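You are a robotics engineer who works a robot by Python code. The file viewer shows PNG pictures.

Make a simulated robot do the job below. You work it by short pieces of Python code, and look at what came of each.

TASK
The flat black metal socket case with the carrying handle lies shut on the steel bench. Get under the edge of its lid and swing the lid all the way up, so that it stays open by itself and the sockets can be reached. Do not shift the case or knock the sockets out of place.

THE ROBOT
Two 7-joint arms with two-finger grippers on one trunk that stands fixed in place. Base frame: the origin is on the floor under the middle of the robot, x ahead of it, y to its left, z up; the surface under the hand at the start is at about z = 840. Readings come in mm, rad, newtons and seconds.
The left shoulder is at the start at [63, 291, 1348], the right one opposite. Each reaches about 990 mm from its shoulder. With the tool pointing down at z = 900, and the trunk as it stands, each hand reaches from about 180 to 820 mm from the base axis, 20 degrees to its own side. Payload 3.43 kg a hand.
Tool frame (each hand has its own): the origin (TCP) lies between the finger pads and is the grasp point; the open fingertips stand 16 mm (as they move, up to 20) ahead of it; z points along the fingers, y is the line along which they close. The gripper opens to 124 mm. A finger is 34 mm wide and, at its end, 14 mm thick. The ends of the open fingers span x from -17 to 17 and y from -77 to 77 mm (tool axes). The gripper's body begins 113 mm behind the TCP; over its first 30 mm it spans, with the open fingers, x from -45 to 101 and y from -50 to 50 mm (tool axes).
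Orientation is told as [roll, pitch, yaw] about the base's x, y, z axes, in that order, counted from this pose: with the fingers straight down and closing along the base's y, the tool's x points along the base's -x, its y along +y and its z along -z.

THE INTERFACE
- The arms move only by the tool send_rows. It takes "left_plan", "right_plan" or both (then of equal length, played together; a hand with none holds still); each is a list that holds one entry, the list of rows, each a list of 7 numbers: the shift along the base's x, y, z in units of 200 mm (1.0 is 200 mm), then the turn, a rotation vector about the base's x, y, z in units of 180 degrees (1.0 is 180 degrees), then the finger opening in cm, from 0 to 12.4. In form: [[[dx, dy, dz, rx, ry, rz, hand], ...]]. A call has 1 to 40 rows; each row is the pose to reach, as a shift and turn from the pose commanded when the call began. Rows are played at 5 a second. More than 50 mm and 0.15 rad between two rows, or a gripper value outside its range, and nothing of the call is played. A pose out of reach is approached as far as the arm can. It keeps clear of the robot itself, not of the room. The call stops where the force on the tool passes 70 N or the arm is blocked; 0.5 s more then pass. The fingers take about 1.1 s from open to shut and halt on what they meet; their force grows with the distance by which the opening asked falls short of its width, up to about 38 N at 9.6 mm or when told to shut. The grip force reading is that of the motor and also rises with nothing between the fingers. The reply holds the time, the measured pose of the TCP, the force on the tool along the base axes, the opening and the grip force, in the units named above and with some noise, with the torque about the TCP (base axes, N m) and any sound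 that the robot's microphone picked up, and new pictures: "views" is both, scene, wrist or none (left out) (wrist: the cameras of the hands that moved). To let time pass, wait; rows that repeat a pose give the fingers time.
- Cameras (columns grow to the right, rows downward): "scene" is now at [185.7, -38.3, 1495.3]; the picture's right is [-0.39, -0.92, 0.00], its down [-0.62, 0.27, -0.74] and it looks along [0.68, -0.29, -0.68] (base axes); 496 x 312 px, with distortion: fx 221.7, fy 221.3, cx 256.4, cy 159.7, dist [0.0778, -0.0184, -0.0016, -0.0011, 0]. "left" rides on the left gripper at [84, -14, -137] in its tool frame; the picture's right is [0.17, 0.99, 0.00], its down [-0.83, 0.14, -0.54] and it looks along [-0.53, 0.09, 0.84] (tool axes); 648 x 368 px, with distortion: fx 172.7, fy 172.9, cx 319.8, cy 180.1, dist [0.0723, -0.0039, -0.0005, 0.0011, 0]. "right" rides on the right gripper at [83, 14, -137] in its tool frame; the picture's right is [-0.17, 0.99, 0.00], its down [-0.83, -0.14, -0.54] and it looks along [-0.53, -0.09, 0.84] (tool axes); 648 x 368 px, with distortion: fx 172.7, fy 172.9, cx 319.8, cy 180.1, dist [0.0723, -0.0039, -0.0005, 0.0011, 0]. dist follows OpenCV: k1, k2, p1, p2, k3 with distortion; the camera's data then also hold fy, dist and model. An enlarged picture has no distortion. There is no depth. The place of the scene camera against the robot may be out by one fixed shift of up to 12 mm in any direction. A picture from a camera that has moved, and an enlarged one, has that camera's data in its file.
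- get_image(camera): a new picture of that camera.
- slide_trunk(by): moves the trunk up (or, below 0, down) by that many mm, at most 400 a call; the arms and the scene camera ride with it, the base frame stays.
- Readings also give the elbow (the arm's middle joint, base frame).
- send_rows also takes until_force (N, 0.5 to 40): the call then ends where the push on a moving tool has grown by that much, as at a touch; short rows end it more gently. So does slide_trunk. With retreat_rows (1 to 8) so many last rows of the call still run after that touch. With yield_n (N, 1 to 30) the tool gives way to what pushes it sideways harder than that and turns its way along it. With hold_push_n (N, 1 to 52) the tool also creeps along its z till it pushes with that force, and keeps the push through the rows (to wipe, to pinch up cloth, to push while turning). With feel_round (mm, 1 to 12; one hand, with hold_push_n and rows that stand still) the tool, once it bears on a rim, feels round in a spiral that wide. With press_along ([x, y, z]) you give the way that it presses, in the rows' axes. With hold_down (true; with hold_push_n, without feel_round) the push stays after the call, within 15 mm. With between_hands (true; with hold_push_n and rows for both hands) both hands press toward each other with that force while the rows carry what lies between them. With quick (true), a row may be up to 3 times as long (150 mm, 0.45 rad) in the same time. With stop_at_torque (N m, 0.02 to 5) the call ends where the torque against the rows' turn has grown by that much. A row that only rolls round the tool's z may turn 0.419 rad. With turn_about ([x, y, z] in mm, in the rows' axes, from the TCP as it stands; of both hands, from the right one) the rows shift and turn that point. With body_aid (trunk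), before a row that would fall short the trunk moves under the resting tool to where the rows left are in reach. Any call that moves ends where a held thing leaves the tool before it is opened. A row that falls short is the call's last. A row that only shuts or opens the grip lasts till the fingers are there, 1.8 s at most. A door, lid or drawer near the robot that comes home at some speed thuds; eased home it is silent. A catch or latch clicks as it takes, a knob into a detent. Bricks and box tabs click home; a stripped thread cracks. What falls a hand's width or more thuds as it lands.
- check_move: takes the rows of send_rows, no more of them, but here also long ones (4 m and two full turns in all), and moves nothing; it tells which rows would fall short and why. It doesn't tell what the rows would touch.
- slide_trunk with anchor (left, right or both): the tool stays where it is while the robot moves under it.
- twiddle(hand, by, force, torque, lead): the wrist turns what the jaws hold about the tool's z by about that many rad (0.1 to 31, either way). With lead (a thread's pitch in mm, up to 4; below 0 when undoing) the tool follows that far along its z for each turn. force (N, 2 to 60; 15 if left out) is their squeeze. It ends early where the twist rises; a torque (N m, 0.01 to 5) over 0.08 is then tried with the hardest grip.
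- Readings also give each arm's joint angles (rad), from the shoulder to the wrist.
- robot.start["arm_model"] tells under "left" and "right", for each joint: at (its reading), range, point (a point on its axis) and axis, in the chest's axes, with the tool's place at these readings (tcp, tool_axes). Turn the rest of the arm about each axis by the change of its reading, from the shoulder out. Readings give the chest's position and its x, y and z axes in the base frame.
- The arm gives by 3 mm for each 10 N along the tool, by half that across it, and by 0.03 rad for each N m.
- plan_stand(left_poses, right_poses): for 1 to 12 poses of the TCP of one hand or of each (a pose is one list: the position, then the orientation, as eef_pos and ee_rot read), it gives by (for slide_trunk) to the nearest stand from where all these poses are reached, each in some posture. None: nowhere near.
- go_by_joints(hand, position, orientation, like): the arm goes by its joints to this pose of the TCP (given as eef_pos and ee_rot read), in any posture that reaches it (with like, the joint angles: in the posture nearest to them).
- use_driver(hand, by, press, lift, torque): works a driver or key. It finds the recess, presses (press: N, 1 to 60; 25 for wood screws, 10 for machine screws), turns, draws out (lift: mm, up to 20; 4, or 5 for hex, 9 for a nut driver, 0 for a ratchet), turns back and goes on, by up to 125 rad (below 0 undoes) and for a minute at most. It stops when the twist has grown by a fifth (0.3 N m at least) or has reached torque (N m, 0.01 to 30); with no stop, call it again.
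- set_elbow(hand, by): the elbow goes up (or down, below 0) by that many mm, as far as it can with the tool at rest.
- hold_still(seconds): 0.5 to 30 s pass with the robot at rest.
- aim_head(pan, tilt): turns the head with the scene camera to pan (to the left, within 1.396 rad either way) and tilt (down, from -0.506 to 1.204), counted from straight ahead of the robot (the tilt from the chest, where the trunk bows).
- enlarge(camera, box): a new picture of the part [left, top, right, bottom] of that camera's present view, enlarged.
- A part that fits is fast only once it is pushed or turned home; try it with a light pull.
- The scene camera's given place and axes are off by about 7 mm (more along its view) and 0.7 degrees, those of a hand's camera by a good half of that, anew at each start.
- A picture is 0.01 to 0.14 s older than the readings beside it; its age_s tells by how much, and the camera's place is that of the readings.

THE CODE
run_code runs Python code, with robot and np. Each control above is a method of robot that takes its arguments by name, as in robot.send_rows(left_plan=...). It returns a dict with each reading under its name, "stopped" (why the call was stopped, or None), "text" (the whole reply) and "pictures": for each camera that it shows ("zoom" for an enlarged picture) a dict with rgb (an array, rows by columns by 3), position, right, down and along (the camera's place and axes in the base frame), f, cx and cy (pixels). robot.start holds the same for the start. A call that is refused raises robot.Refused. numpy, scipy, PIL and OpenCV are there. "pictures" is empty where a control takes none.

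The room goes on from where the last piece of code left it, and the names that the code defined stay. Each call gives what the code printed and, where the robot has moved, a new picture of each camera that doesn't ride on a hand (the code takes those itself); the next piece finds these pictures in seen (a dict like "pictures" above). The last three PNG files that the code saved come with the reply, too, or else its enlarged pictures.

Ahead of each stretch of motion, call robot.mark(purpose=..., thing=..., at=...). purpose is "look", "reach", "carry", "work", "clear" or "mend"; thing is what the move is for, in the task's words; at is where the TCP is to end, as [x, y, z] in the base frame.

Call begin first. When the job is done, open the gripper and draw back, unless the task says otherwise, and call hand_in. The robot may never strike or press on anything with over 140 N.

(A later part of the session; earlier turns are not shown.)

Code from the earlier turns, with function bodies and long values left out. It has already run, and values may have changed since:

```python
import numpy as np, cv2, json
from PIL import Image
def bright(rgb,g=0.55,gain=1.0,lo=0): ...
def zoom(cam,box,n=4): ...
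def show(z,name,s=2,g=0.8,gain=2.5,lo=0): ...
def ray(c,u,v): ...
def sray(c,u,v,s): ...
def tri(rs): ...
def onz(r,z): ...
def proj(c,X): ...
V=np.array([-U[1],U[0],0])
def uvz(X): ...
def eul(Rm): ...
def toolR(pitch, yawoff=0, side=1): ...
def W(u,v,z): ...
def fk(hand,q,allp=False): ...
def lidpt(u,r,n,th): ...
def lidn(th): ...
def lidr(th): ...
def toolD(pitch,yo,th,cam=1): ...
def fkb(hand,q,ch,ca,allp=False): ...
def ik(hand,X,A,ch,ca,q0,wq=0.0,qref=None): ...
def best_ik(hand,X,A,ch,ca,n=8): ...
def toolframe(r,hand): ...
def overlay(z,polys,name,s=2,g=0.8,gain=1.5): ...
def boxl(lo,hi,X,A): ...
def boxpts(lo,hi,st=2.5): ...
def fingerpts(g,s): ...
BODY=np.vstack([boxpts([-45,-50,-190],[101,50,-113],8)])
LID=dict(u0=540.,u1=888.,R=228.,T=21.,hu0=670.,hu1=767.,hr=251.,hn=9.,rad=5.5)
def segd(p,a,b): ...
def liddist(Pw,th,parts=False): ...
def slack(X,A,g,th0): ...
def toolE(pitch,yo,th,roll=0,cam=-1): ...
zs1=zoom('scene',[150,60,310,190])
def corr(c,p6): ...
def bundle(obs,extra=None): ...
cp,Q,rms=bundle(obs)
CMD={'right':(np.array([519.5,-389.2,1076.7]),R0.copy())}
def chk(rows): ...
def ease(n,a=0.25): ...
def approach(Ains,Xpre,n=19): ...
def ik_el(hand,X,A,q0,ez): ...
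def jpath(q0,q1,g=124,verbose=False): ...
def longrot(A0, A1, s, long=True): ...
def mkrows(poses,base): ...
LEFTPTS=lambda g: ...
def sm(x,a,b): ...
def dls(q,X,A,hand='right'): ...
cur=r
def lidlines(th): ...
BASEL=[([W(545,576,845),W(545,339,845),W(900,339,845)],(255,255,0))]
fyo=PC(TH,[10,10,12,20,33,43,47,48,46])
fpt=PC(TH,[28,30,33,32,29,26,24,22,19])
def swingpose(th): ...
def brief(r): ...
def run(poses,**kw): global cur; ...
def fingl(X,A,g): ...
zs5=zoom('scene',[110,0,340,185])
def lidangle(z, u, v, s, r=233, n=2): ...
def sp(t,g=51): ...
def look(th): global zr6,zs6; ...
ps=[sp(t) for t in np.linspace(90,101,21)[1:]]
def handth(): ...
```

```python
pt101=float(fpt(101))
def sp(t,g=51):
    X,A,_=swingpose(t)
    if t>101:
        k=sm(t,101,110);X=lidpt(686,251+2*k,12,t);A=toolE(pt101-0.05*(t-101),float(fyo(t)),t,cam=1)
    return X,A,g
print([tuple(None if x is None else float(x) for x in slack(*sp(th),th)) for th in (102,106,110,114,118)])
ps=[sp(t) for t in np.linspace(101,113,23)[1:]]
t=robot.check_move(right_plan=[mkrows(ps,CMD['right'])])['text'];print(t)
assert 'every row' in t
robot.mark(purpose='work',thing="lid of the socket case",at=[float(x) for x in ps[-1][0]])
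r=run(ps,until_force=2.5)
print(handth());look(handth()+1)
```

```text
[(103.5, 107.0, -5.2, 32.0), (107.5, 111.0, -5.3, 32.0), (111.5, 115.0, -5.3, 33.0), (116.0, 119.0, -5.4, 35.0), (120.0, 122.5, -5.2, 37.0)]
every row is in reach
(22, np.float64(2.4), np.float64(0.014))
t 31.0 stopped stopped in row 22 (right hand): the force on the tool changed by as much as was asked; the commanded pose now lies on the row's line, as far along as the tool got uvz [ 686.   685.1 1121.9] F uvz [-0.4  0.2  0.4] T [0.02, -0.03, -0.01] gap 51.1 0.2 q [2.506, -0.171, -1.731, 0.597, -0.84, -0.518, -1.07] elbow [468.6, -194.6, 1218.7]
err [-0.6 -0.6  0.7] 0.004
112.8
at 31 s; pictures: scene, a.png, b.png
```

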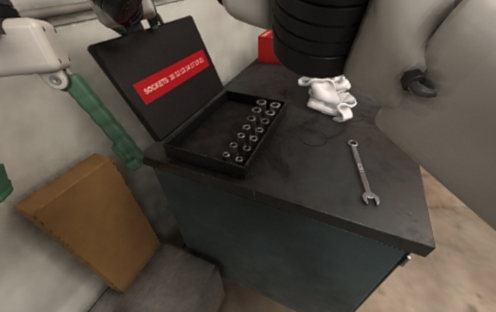

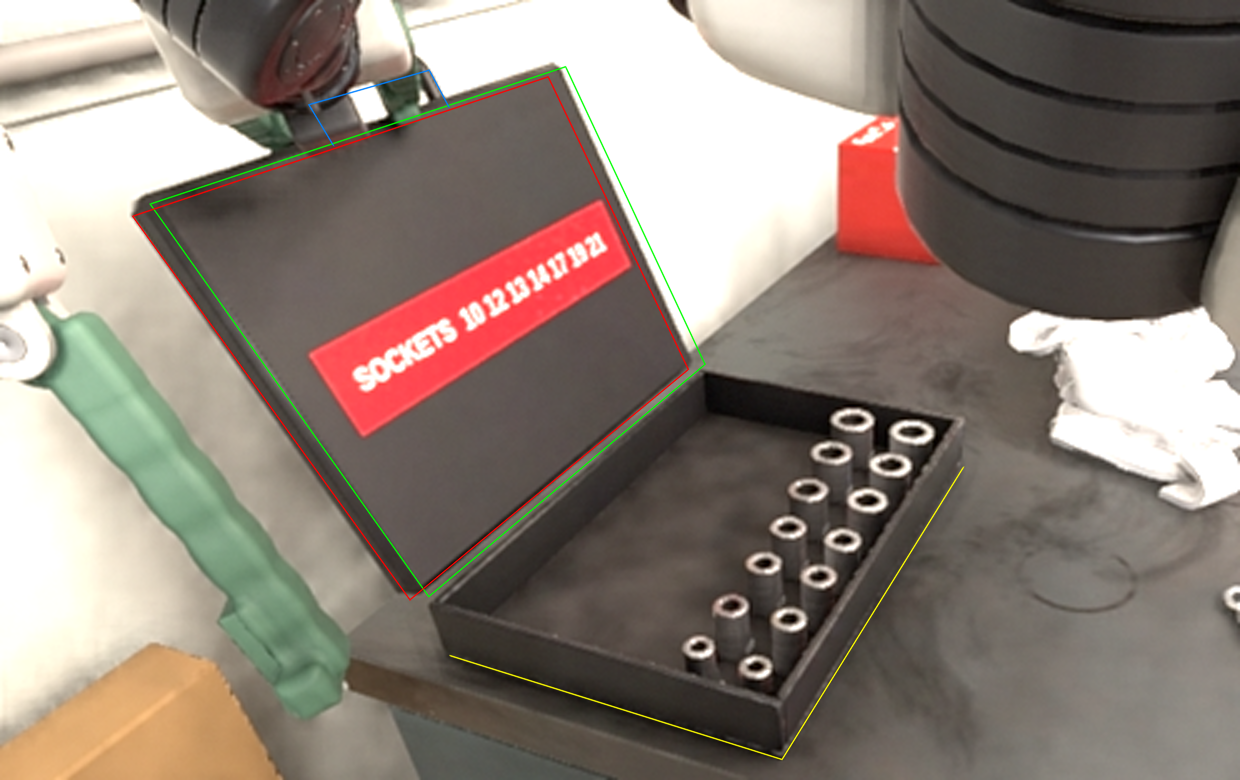

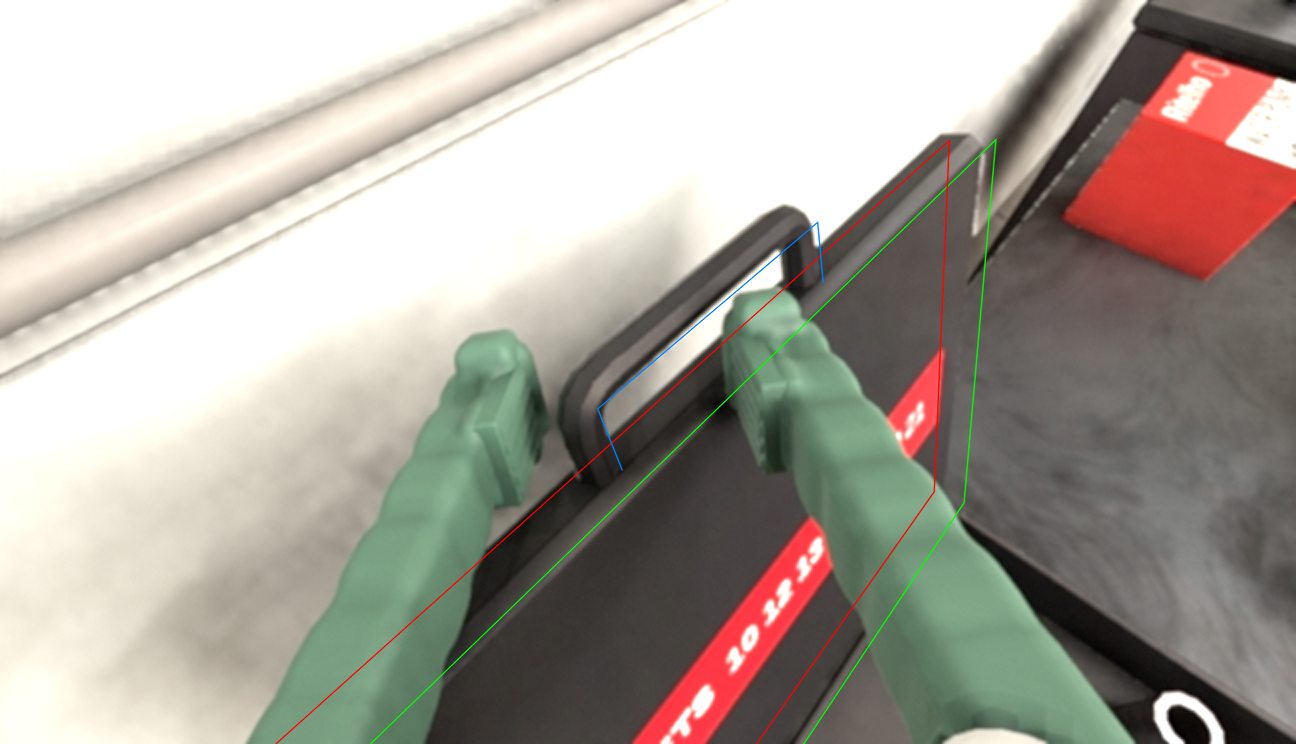

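```python
print(cur['text'])
zref=zoom('scene',[70,25,150,90],6)
X0,A0=CMD['right']
ps=[]
for t in np.linspace(112.8,116,9)[1:]:
    X,A,g=sp(t);ps.append((X,A,g))
t=robot.check_move(right_plan=[mkrows(ps,CMD['right'])])['text'];print(t)
assert 'every row' in t
robot.mark(purpose='work',thing="lid of the socket case",at=[float(x) for x in ps[-1][0]])
r=run(ps,until_force=3)
print(handth());look(handth()+1.5)
znew=zoom('scene',[70,25,150,90],6)
im=np.dstack([bright(zref['rgb'],.8,2)[...,1],bright(znew['rgb'],.8,2)[...,1],bright(znew['rgb'],.8,2)[...,1]])
Image.fromarray(im).resize((1240,780),Image.BICUBIC).save('c.png');print(zref['f'],zref['position'],znew['position'])
```

```text
time: 31.0
left_eef_pos: [542.7, 102.1, 1047.0]
left_ee_rot: [-0.002, 0.244, 0.001]
left_wrist_force: [-1.0, -0.1, 0.1]
left_ft_torque: [-0.03, 0.0, 0.0]
left_finger_gap: 124.1
left_finger_force: 0.1
left_joint angles: [2.953, 0.113, -2.032, 1.442, -1.464, 0.997, 2.714]
left_elbow: [403.4, 309.3, 1367.7]
right_eef_pos: [969.4, -13.7, 1121.9]
right_ee_rot: [0.43, 1.143, -2.734]
right_wrist_force: [-0.1, 0.4, 0.4]
right_ft_torque: [0.02, -0.03, -0.01]
right_finger_gap: 51.1
right_finger_force: 0.2
right_joint angles: [2.506, -0.171, -1.731, 0.597, -0.84, -0.518, -1.07]
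right_elbow: [468.6, -194.6, 1218.7]
right joints allow a turn about the tool's z of: [3.491, 0.0]
trunk travel left (down, up): [-269.0, 321.0]
chest position: [92.5, 0.1, 1132.4]
chest axes: [[0.7983, 0.0, -0.6023], [0.0, 1.0, 0.0001], [0.6023, 0.0, 0.7983]]
head pan, tilt: [-0.401, 0.745]
stopped in row 22 (right hand): the force on the tool changed by as much as was asked; the commanded pose now lies on the row's line, as far along as the tool got
every row is in reach
(8, np.float64(2.0), np.float64(0.011))
t 32.0 stopped stopped in row 2 (right hand): the force on the tool changed by as much as was asked; the commanded pose now lies on the row's line, as far along as the tool got uvz [ 685.5  685.3 1122.4] F uvz [-0.6 -0.8  0.7] T [-0.02, -0.01, 0.0] gap 51.1 0.3 q [2.503, -0.169, -1.733, 0.602, -0.833, -0.525, -1.065] elbow [468.7, -195.7, 1221.3]
err [-9.2 -8.3  7.3] 0.087
112.8
1093.0 [ 255.7  -38.4 1256.4] [ 255.6  -38.4 1256.4]
at 32 s; pictures: scene, a.png, b.png, c.png
```

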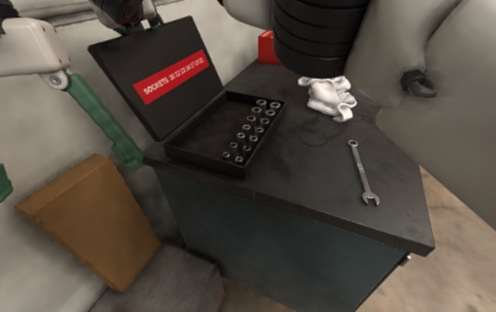

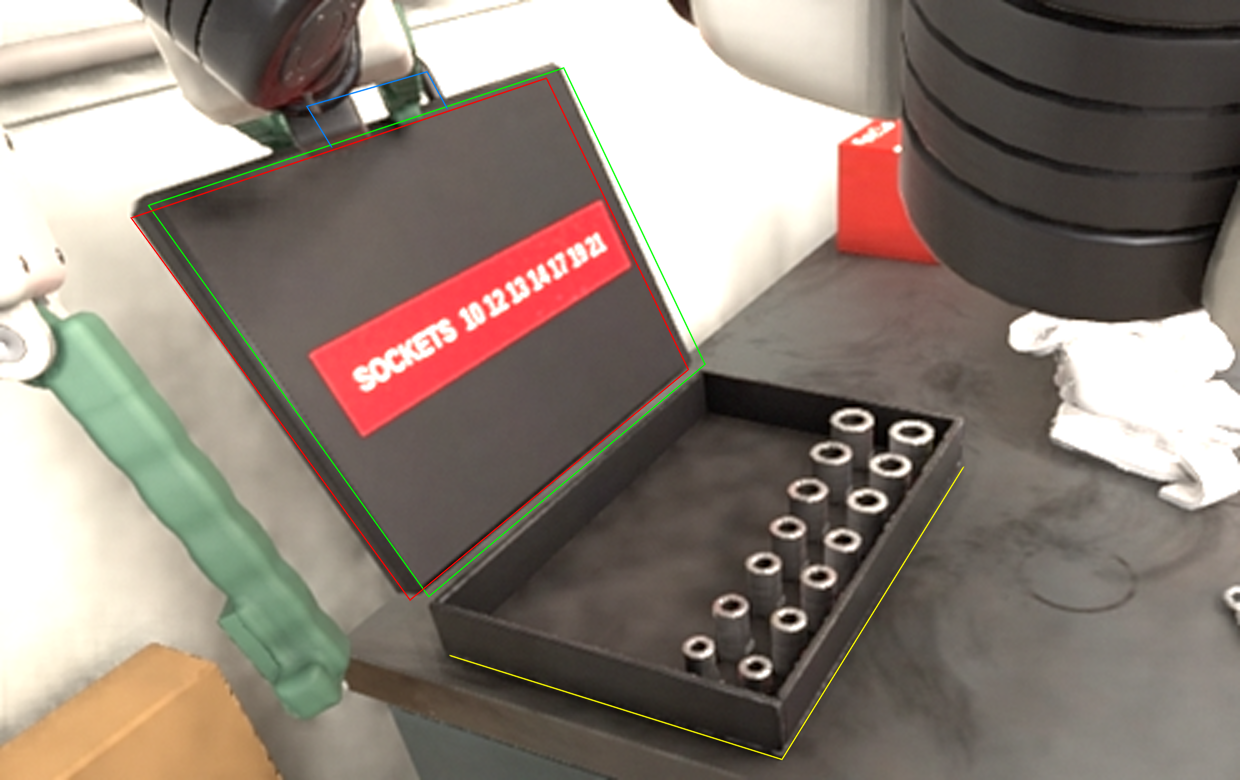

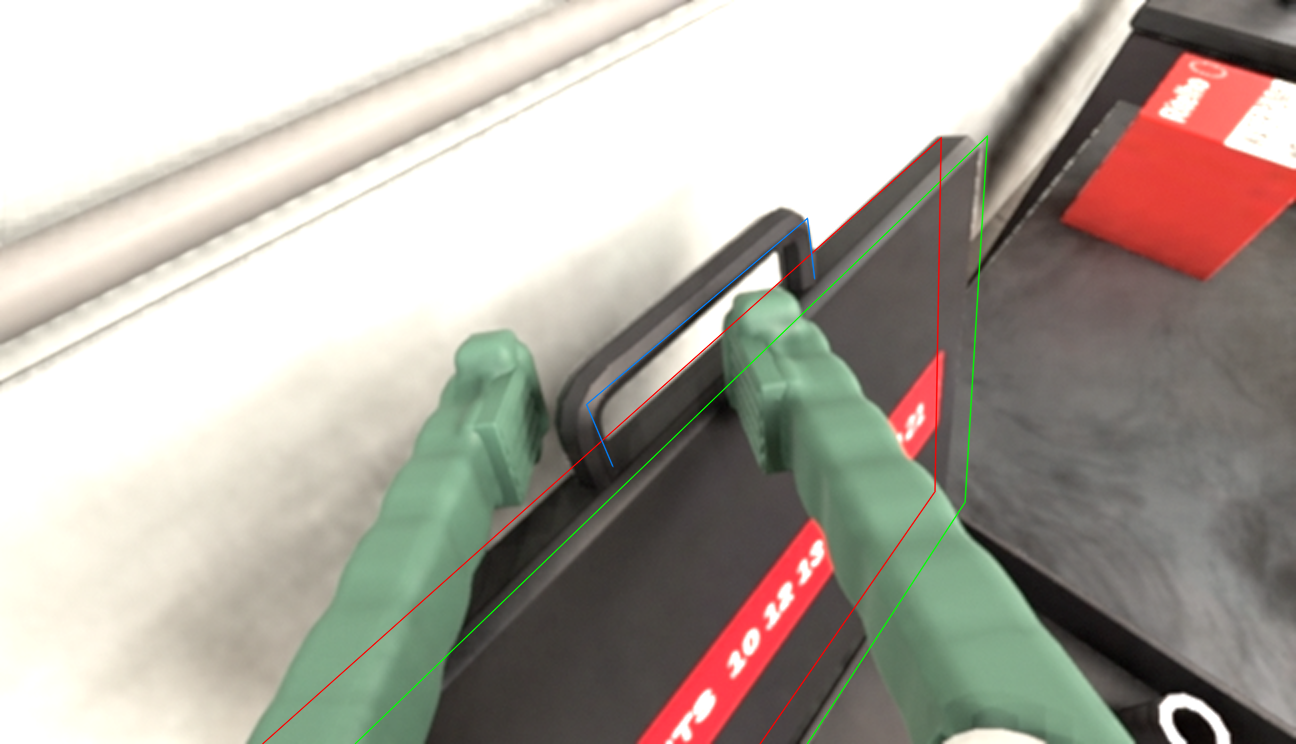

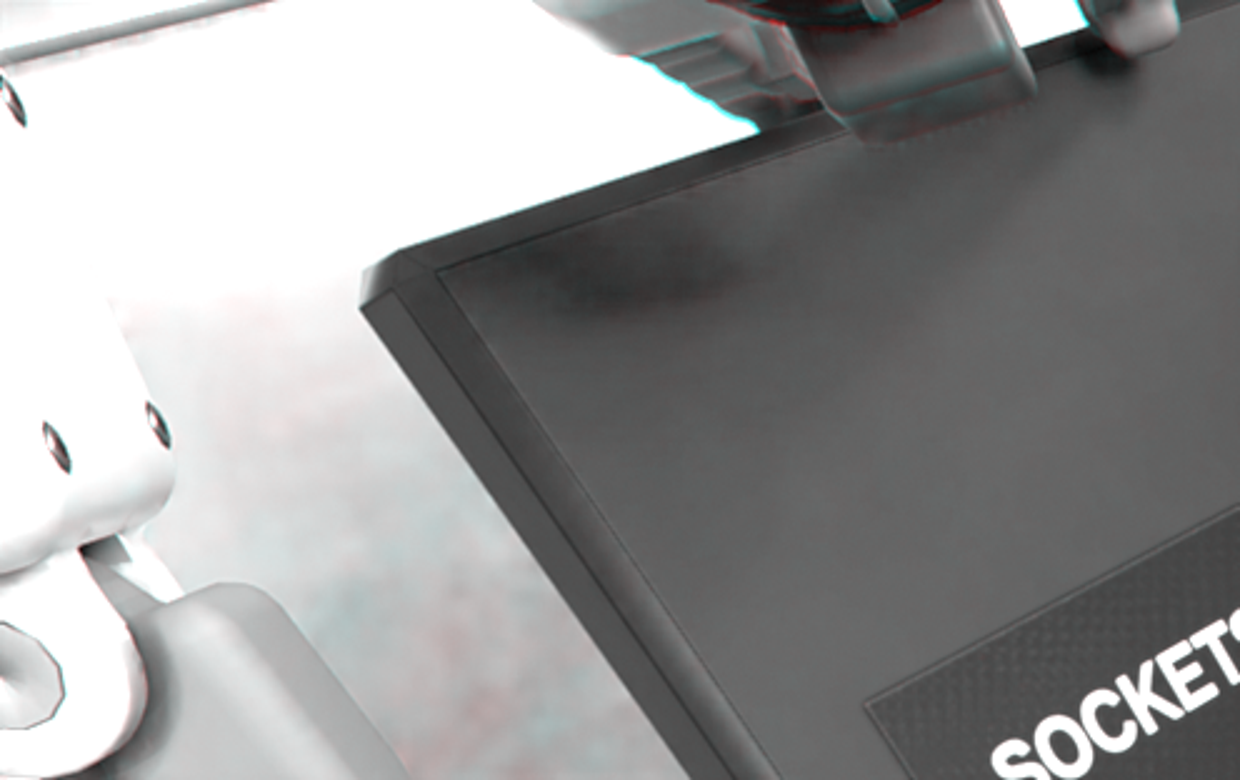

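```python
X0,A0=CMD['right'];thL=114.6
LID.update(R=238.,hr=260.)
c1=X0+55*lidr(thL)-18*A0[:,2]-8*lidn(thL)
Xe=W(640,440,1200)
c2=X0+70*lidr(thL)-110*A0[:,2]
out=[]
for i,s in enumerate(ease(18,0.35)):
    X=(1-s)**3*X0+3*(1-s)**2*s*c1+3*(1-s)*s*s*c2+s**3*Xe
    out.append((X,A0,min(124,51+9*(i+1))))
for i,(X,A,g) in enumerate([(X0,A0,51)]+out):
    ds=[round(liddist(np.vstack([fingerpts(gg,s_)])@A.T+X,thL),1) for gg in (51,g) for s_ in (1,-1)]
    if i<11 or i==18: print(i,uvz(X).round(),g,[float(d) for d in ds],'body',round(liddist(BODY@A.T+X,thL)))
rows=mkrows(out,CMD['right']);print(chk(rows),robot.check_move(right_plan=[rows])['text'])
```

```text
0 [ 686.  685. 1122.] 51 [-0.6, 7.7, -0.6, 7.7] body 42
1 [ 685.  685. 1124.] 60 [-0.2, 7.7, 2.9, 9.8] body 42
2 [ 684.  686. 1127.] 69 [1.2, 8.5, 7.4, 14.0] body 44
3 [ 683.  686. 1133.] 78 [5.7, 8.6, 13.2, 18.6] body 46
4 [ 680.  685. 1141.] 87 [10.5, 8.9, 22.0, 24.4] body 50
5 [ 676.  683. 1151.] 96 [16.3, 11.3, 31.9, 31.5] body 57
6 [ 669.  678. 1163.] 105 [25.7, 16.2, 43.8, 38.8] body 68
7 [ 662.  670. 1175.] 114 [39.8, 27.3, 60.1, 46.4] body 83
8 [ 654.  658. 1185.] 123 [55.7, 41.1, 78.9, 51.4] body 99
9 [ 647.  641. 1194.] 124 [73.9, 55.2, 97.7, 53.3] body 118
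10 [ 640.  620. 1201.] 124 [95.2, 65.9, 119.1, 56.0] body 139
18 [ 640.  440. 1200.] 124 [254.7, 209.9, 279.9, 184.7] body 298
(18, np.float64(32.1), np.float64(0.0)) every row is in reach
at 32 s; pictures: scene
```

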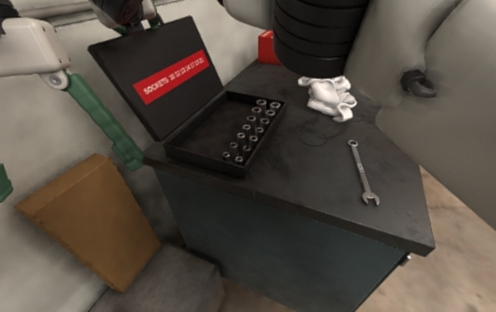

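```python
out=[(X,A,min(124,51+7*(i+1))) for i,(X,A,g) in enumerate(out)]
print(max(((np.vstack([fingerpts(g,1),fingerpts(g,-1)])@A.T+X)@V).max() for X,A,g in out))
robot.mark(purpose='clear',thing="lid of the socket case",at=[float(x) for x in Xe])
r=run(out)
z7=zoom('scene',[70,10,320,190]);overlay(corr(z7,cp[0]),BASEL,'a.png',2.5,gain=2.)
zend=zoom('scene',[70,25,150,90],6)
im=np.dstack([bright(znew['rgb'],.8,2)[...,1],bright(zend['rgb'],.8,2)[...,1],bright(zend['rgb'],.8,2)[...,1]])
Image.fromarray(im).resize((1240,780),Image.BICUBIC).save('c.png')
zb=zoom('scene',[150,60,310,190])
im=np.dstack([bright(zs1['rgb'],.8,2.5)[...,1],bright(zb['rgb'],.8,2.5)[...,1],bright(zb['rgb'],.8,2.5)[...,1]])
Image.fromarray(im).resize((1240,780),Image.BICUBIC).save('b.png')
```

```text
739.9706346312283
(18, np.float64(32.1), np.float64(0.0))
t 36.0 stopped None uvz [ 639.   439.3 1199.4] F uvz [ 0.1 -0.5 -0.4] T [0.01, -0.02, 0.01] gap 123.4 0.0 q [2.885, 0.386, -1.735, 1.801, -1.379, -0.565, -0.319] elbow [399.3, -407.1, 1344.7]
err [-1.2  0.3 -0.6] 0.008
at 36 s; pictures: scene, a.png, c.png, b.png
```

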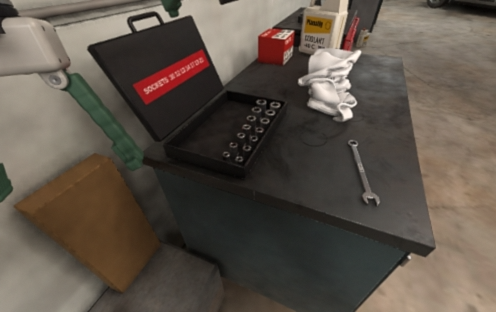

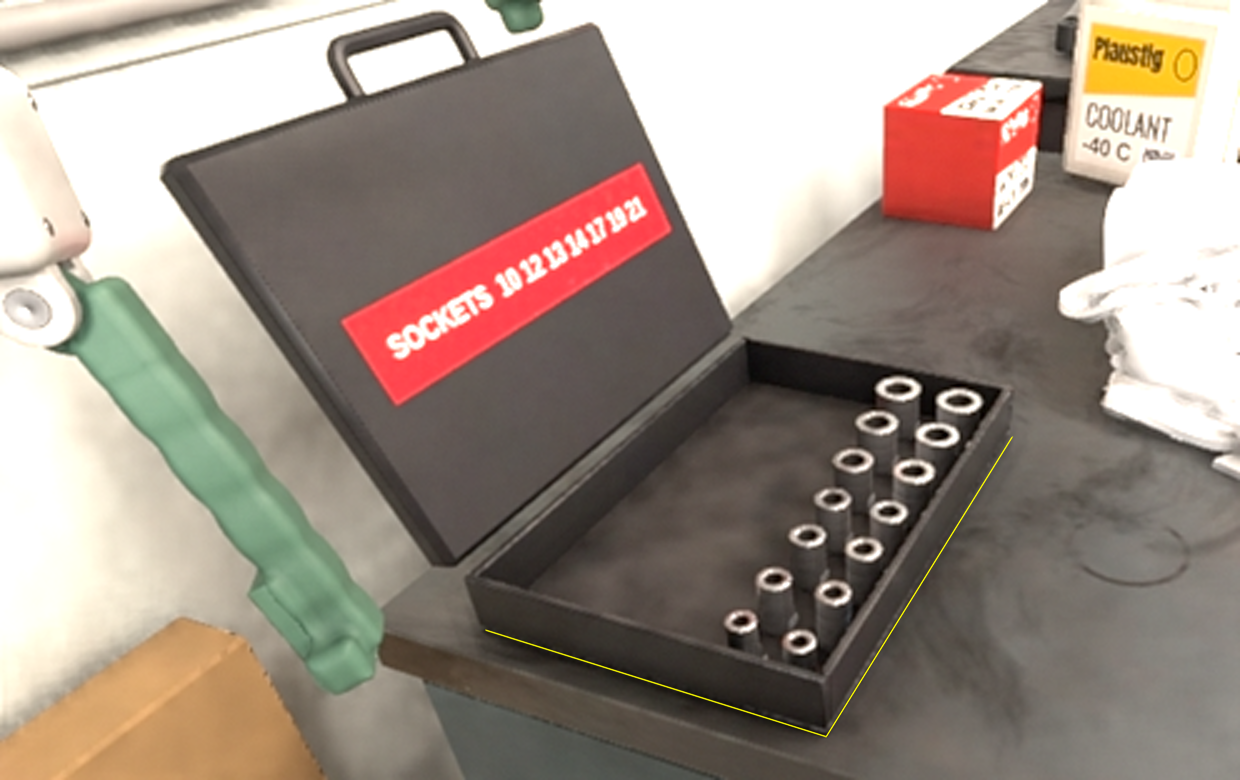

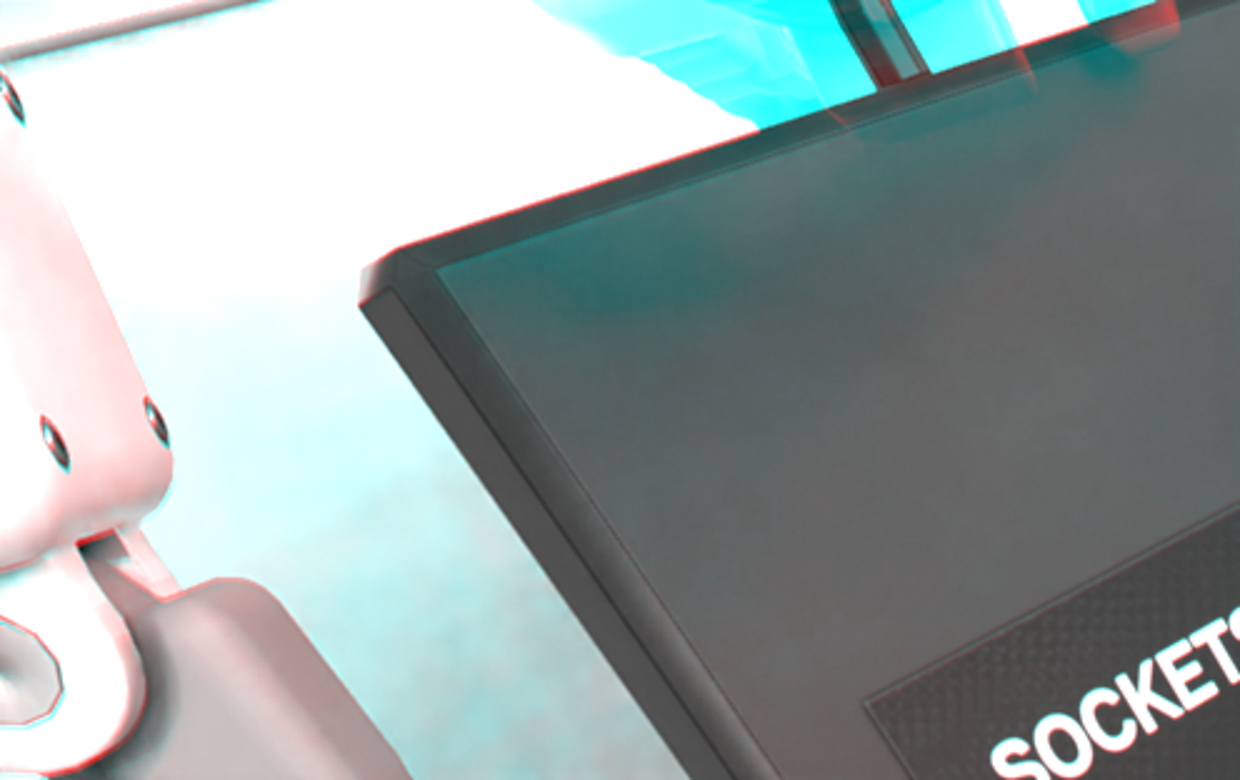

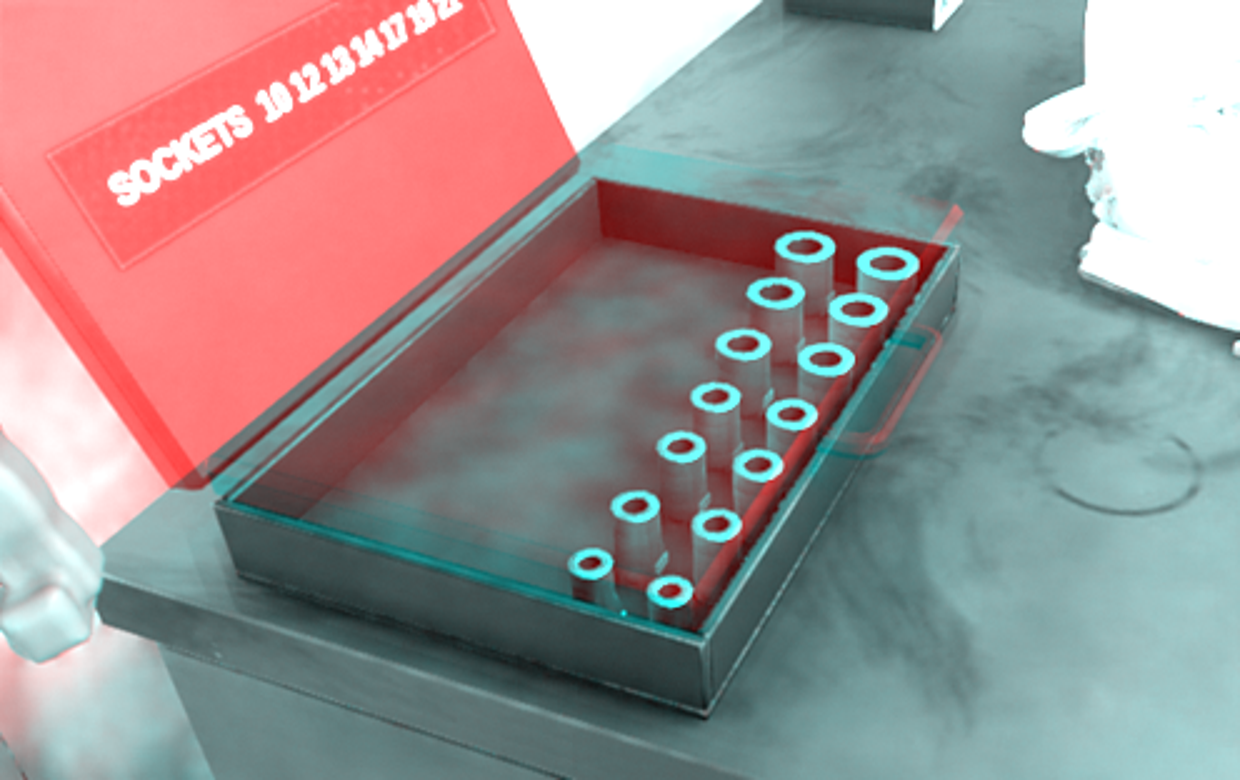

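Request:
hand_in()

```text
Handed in.
```

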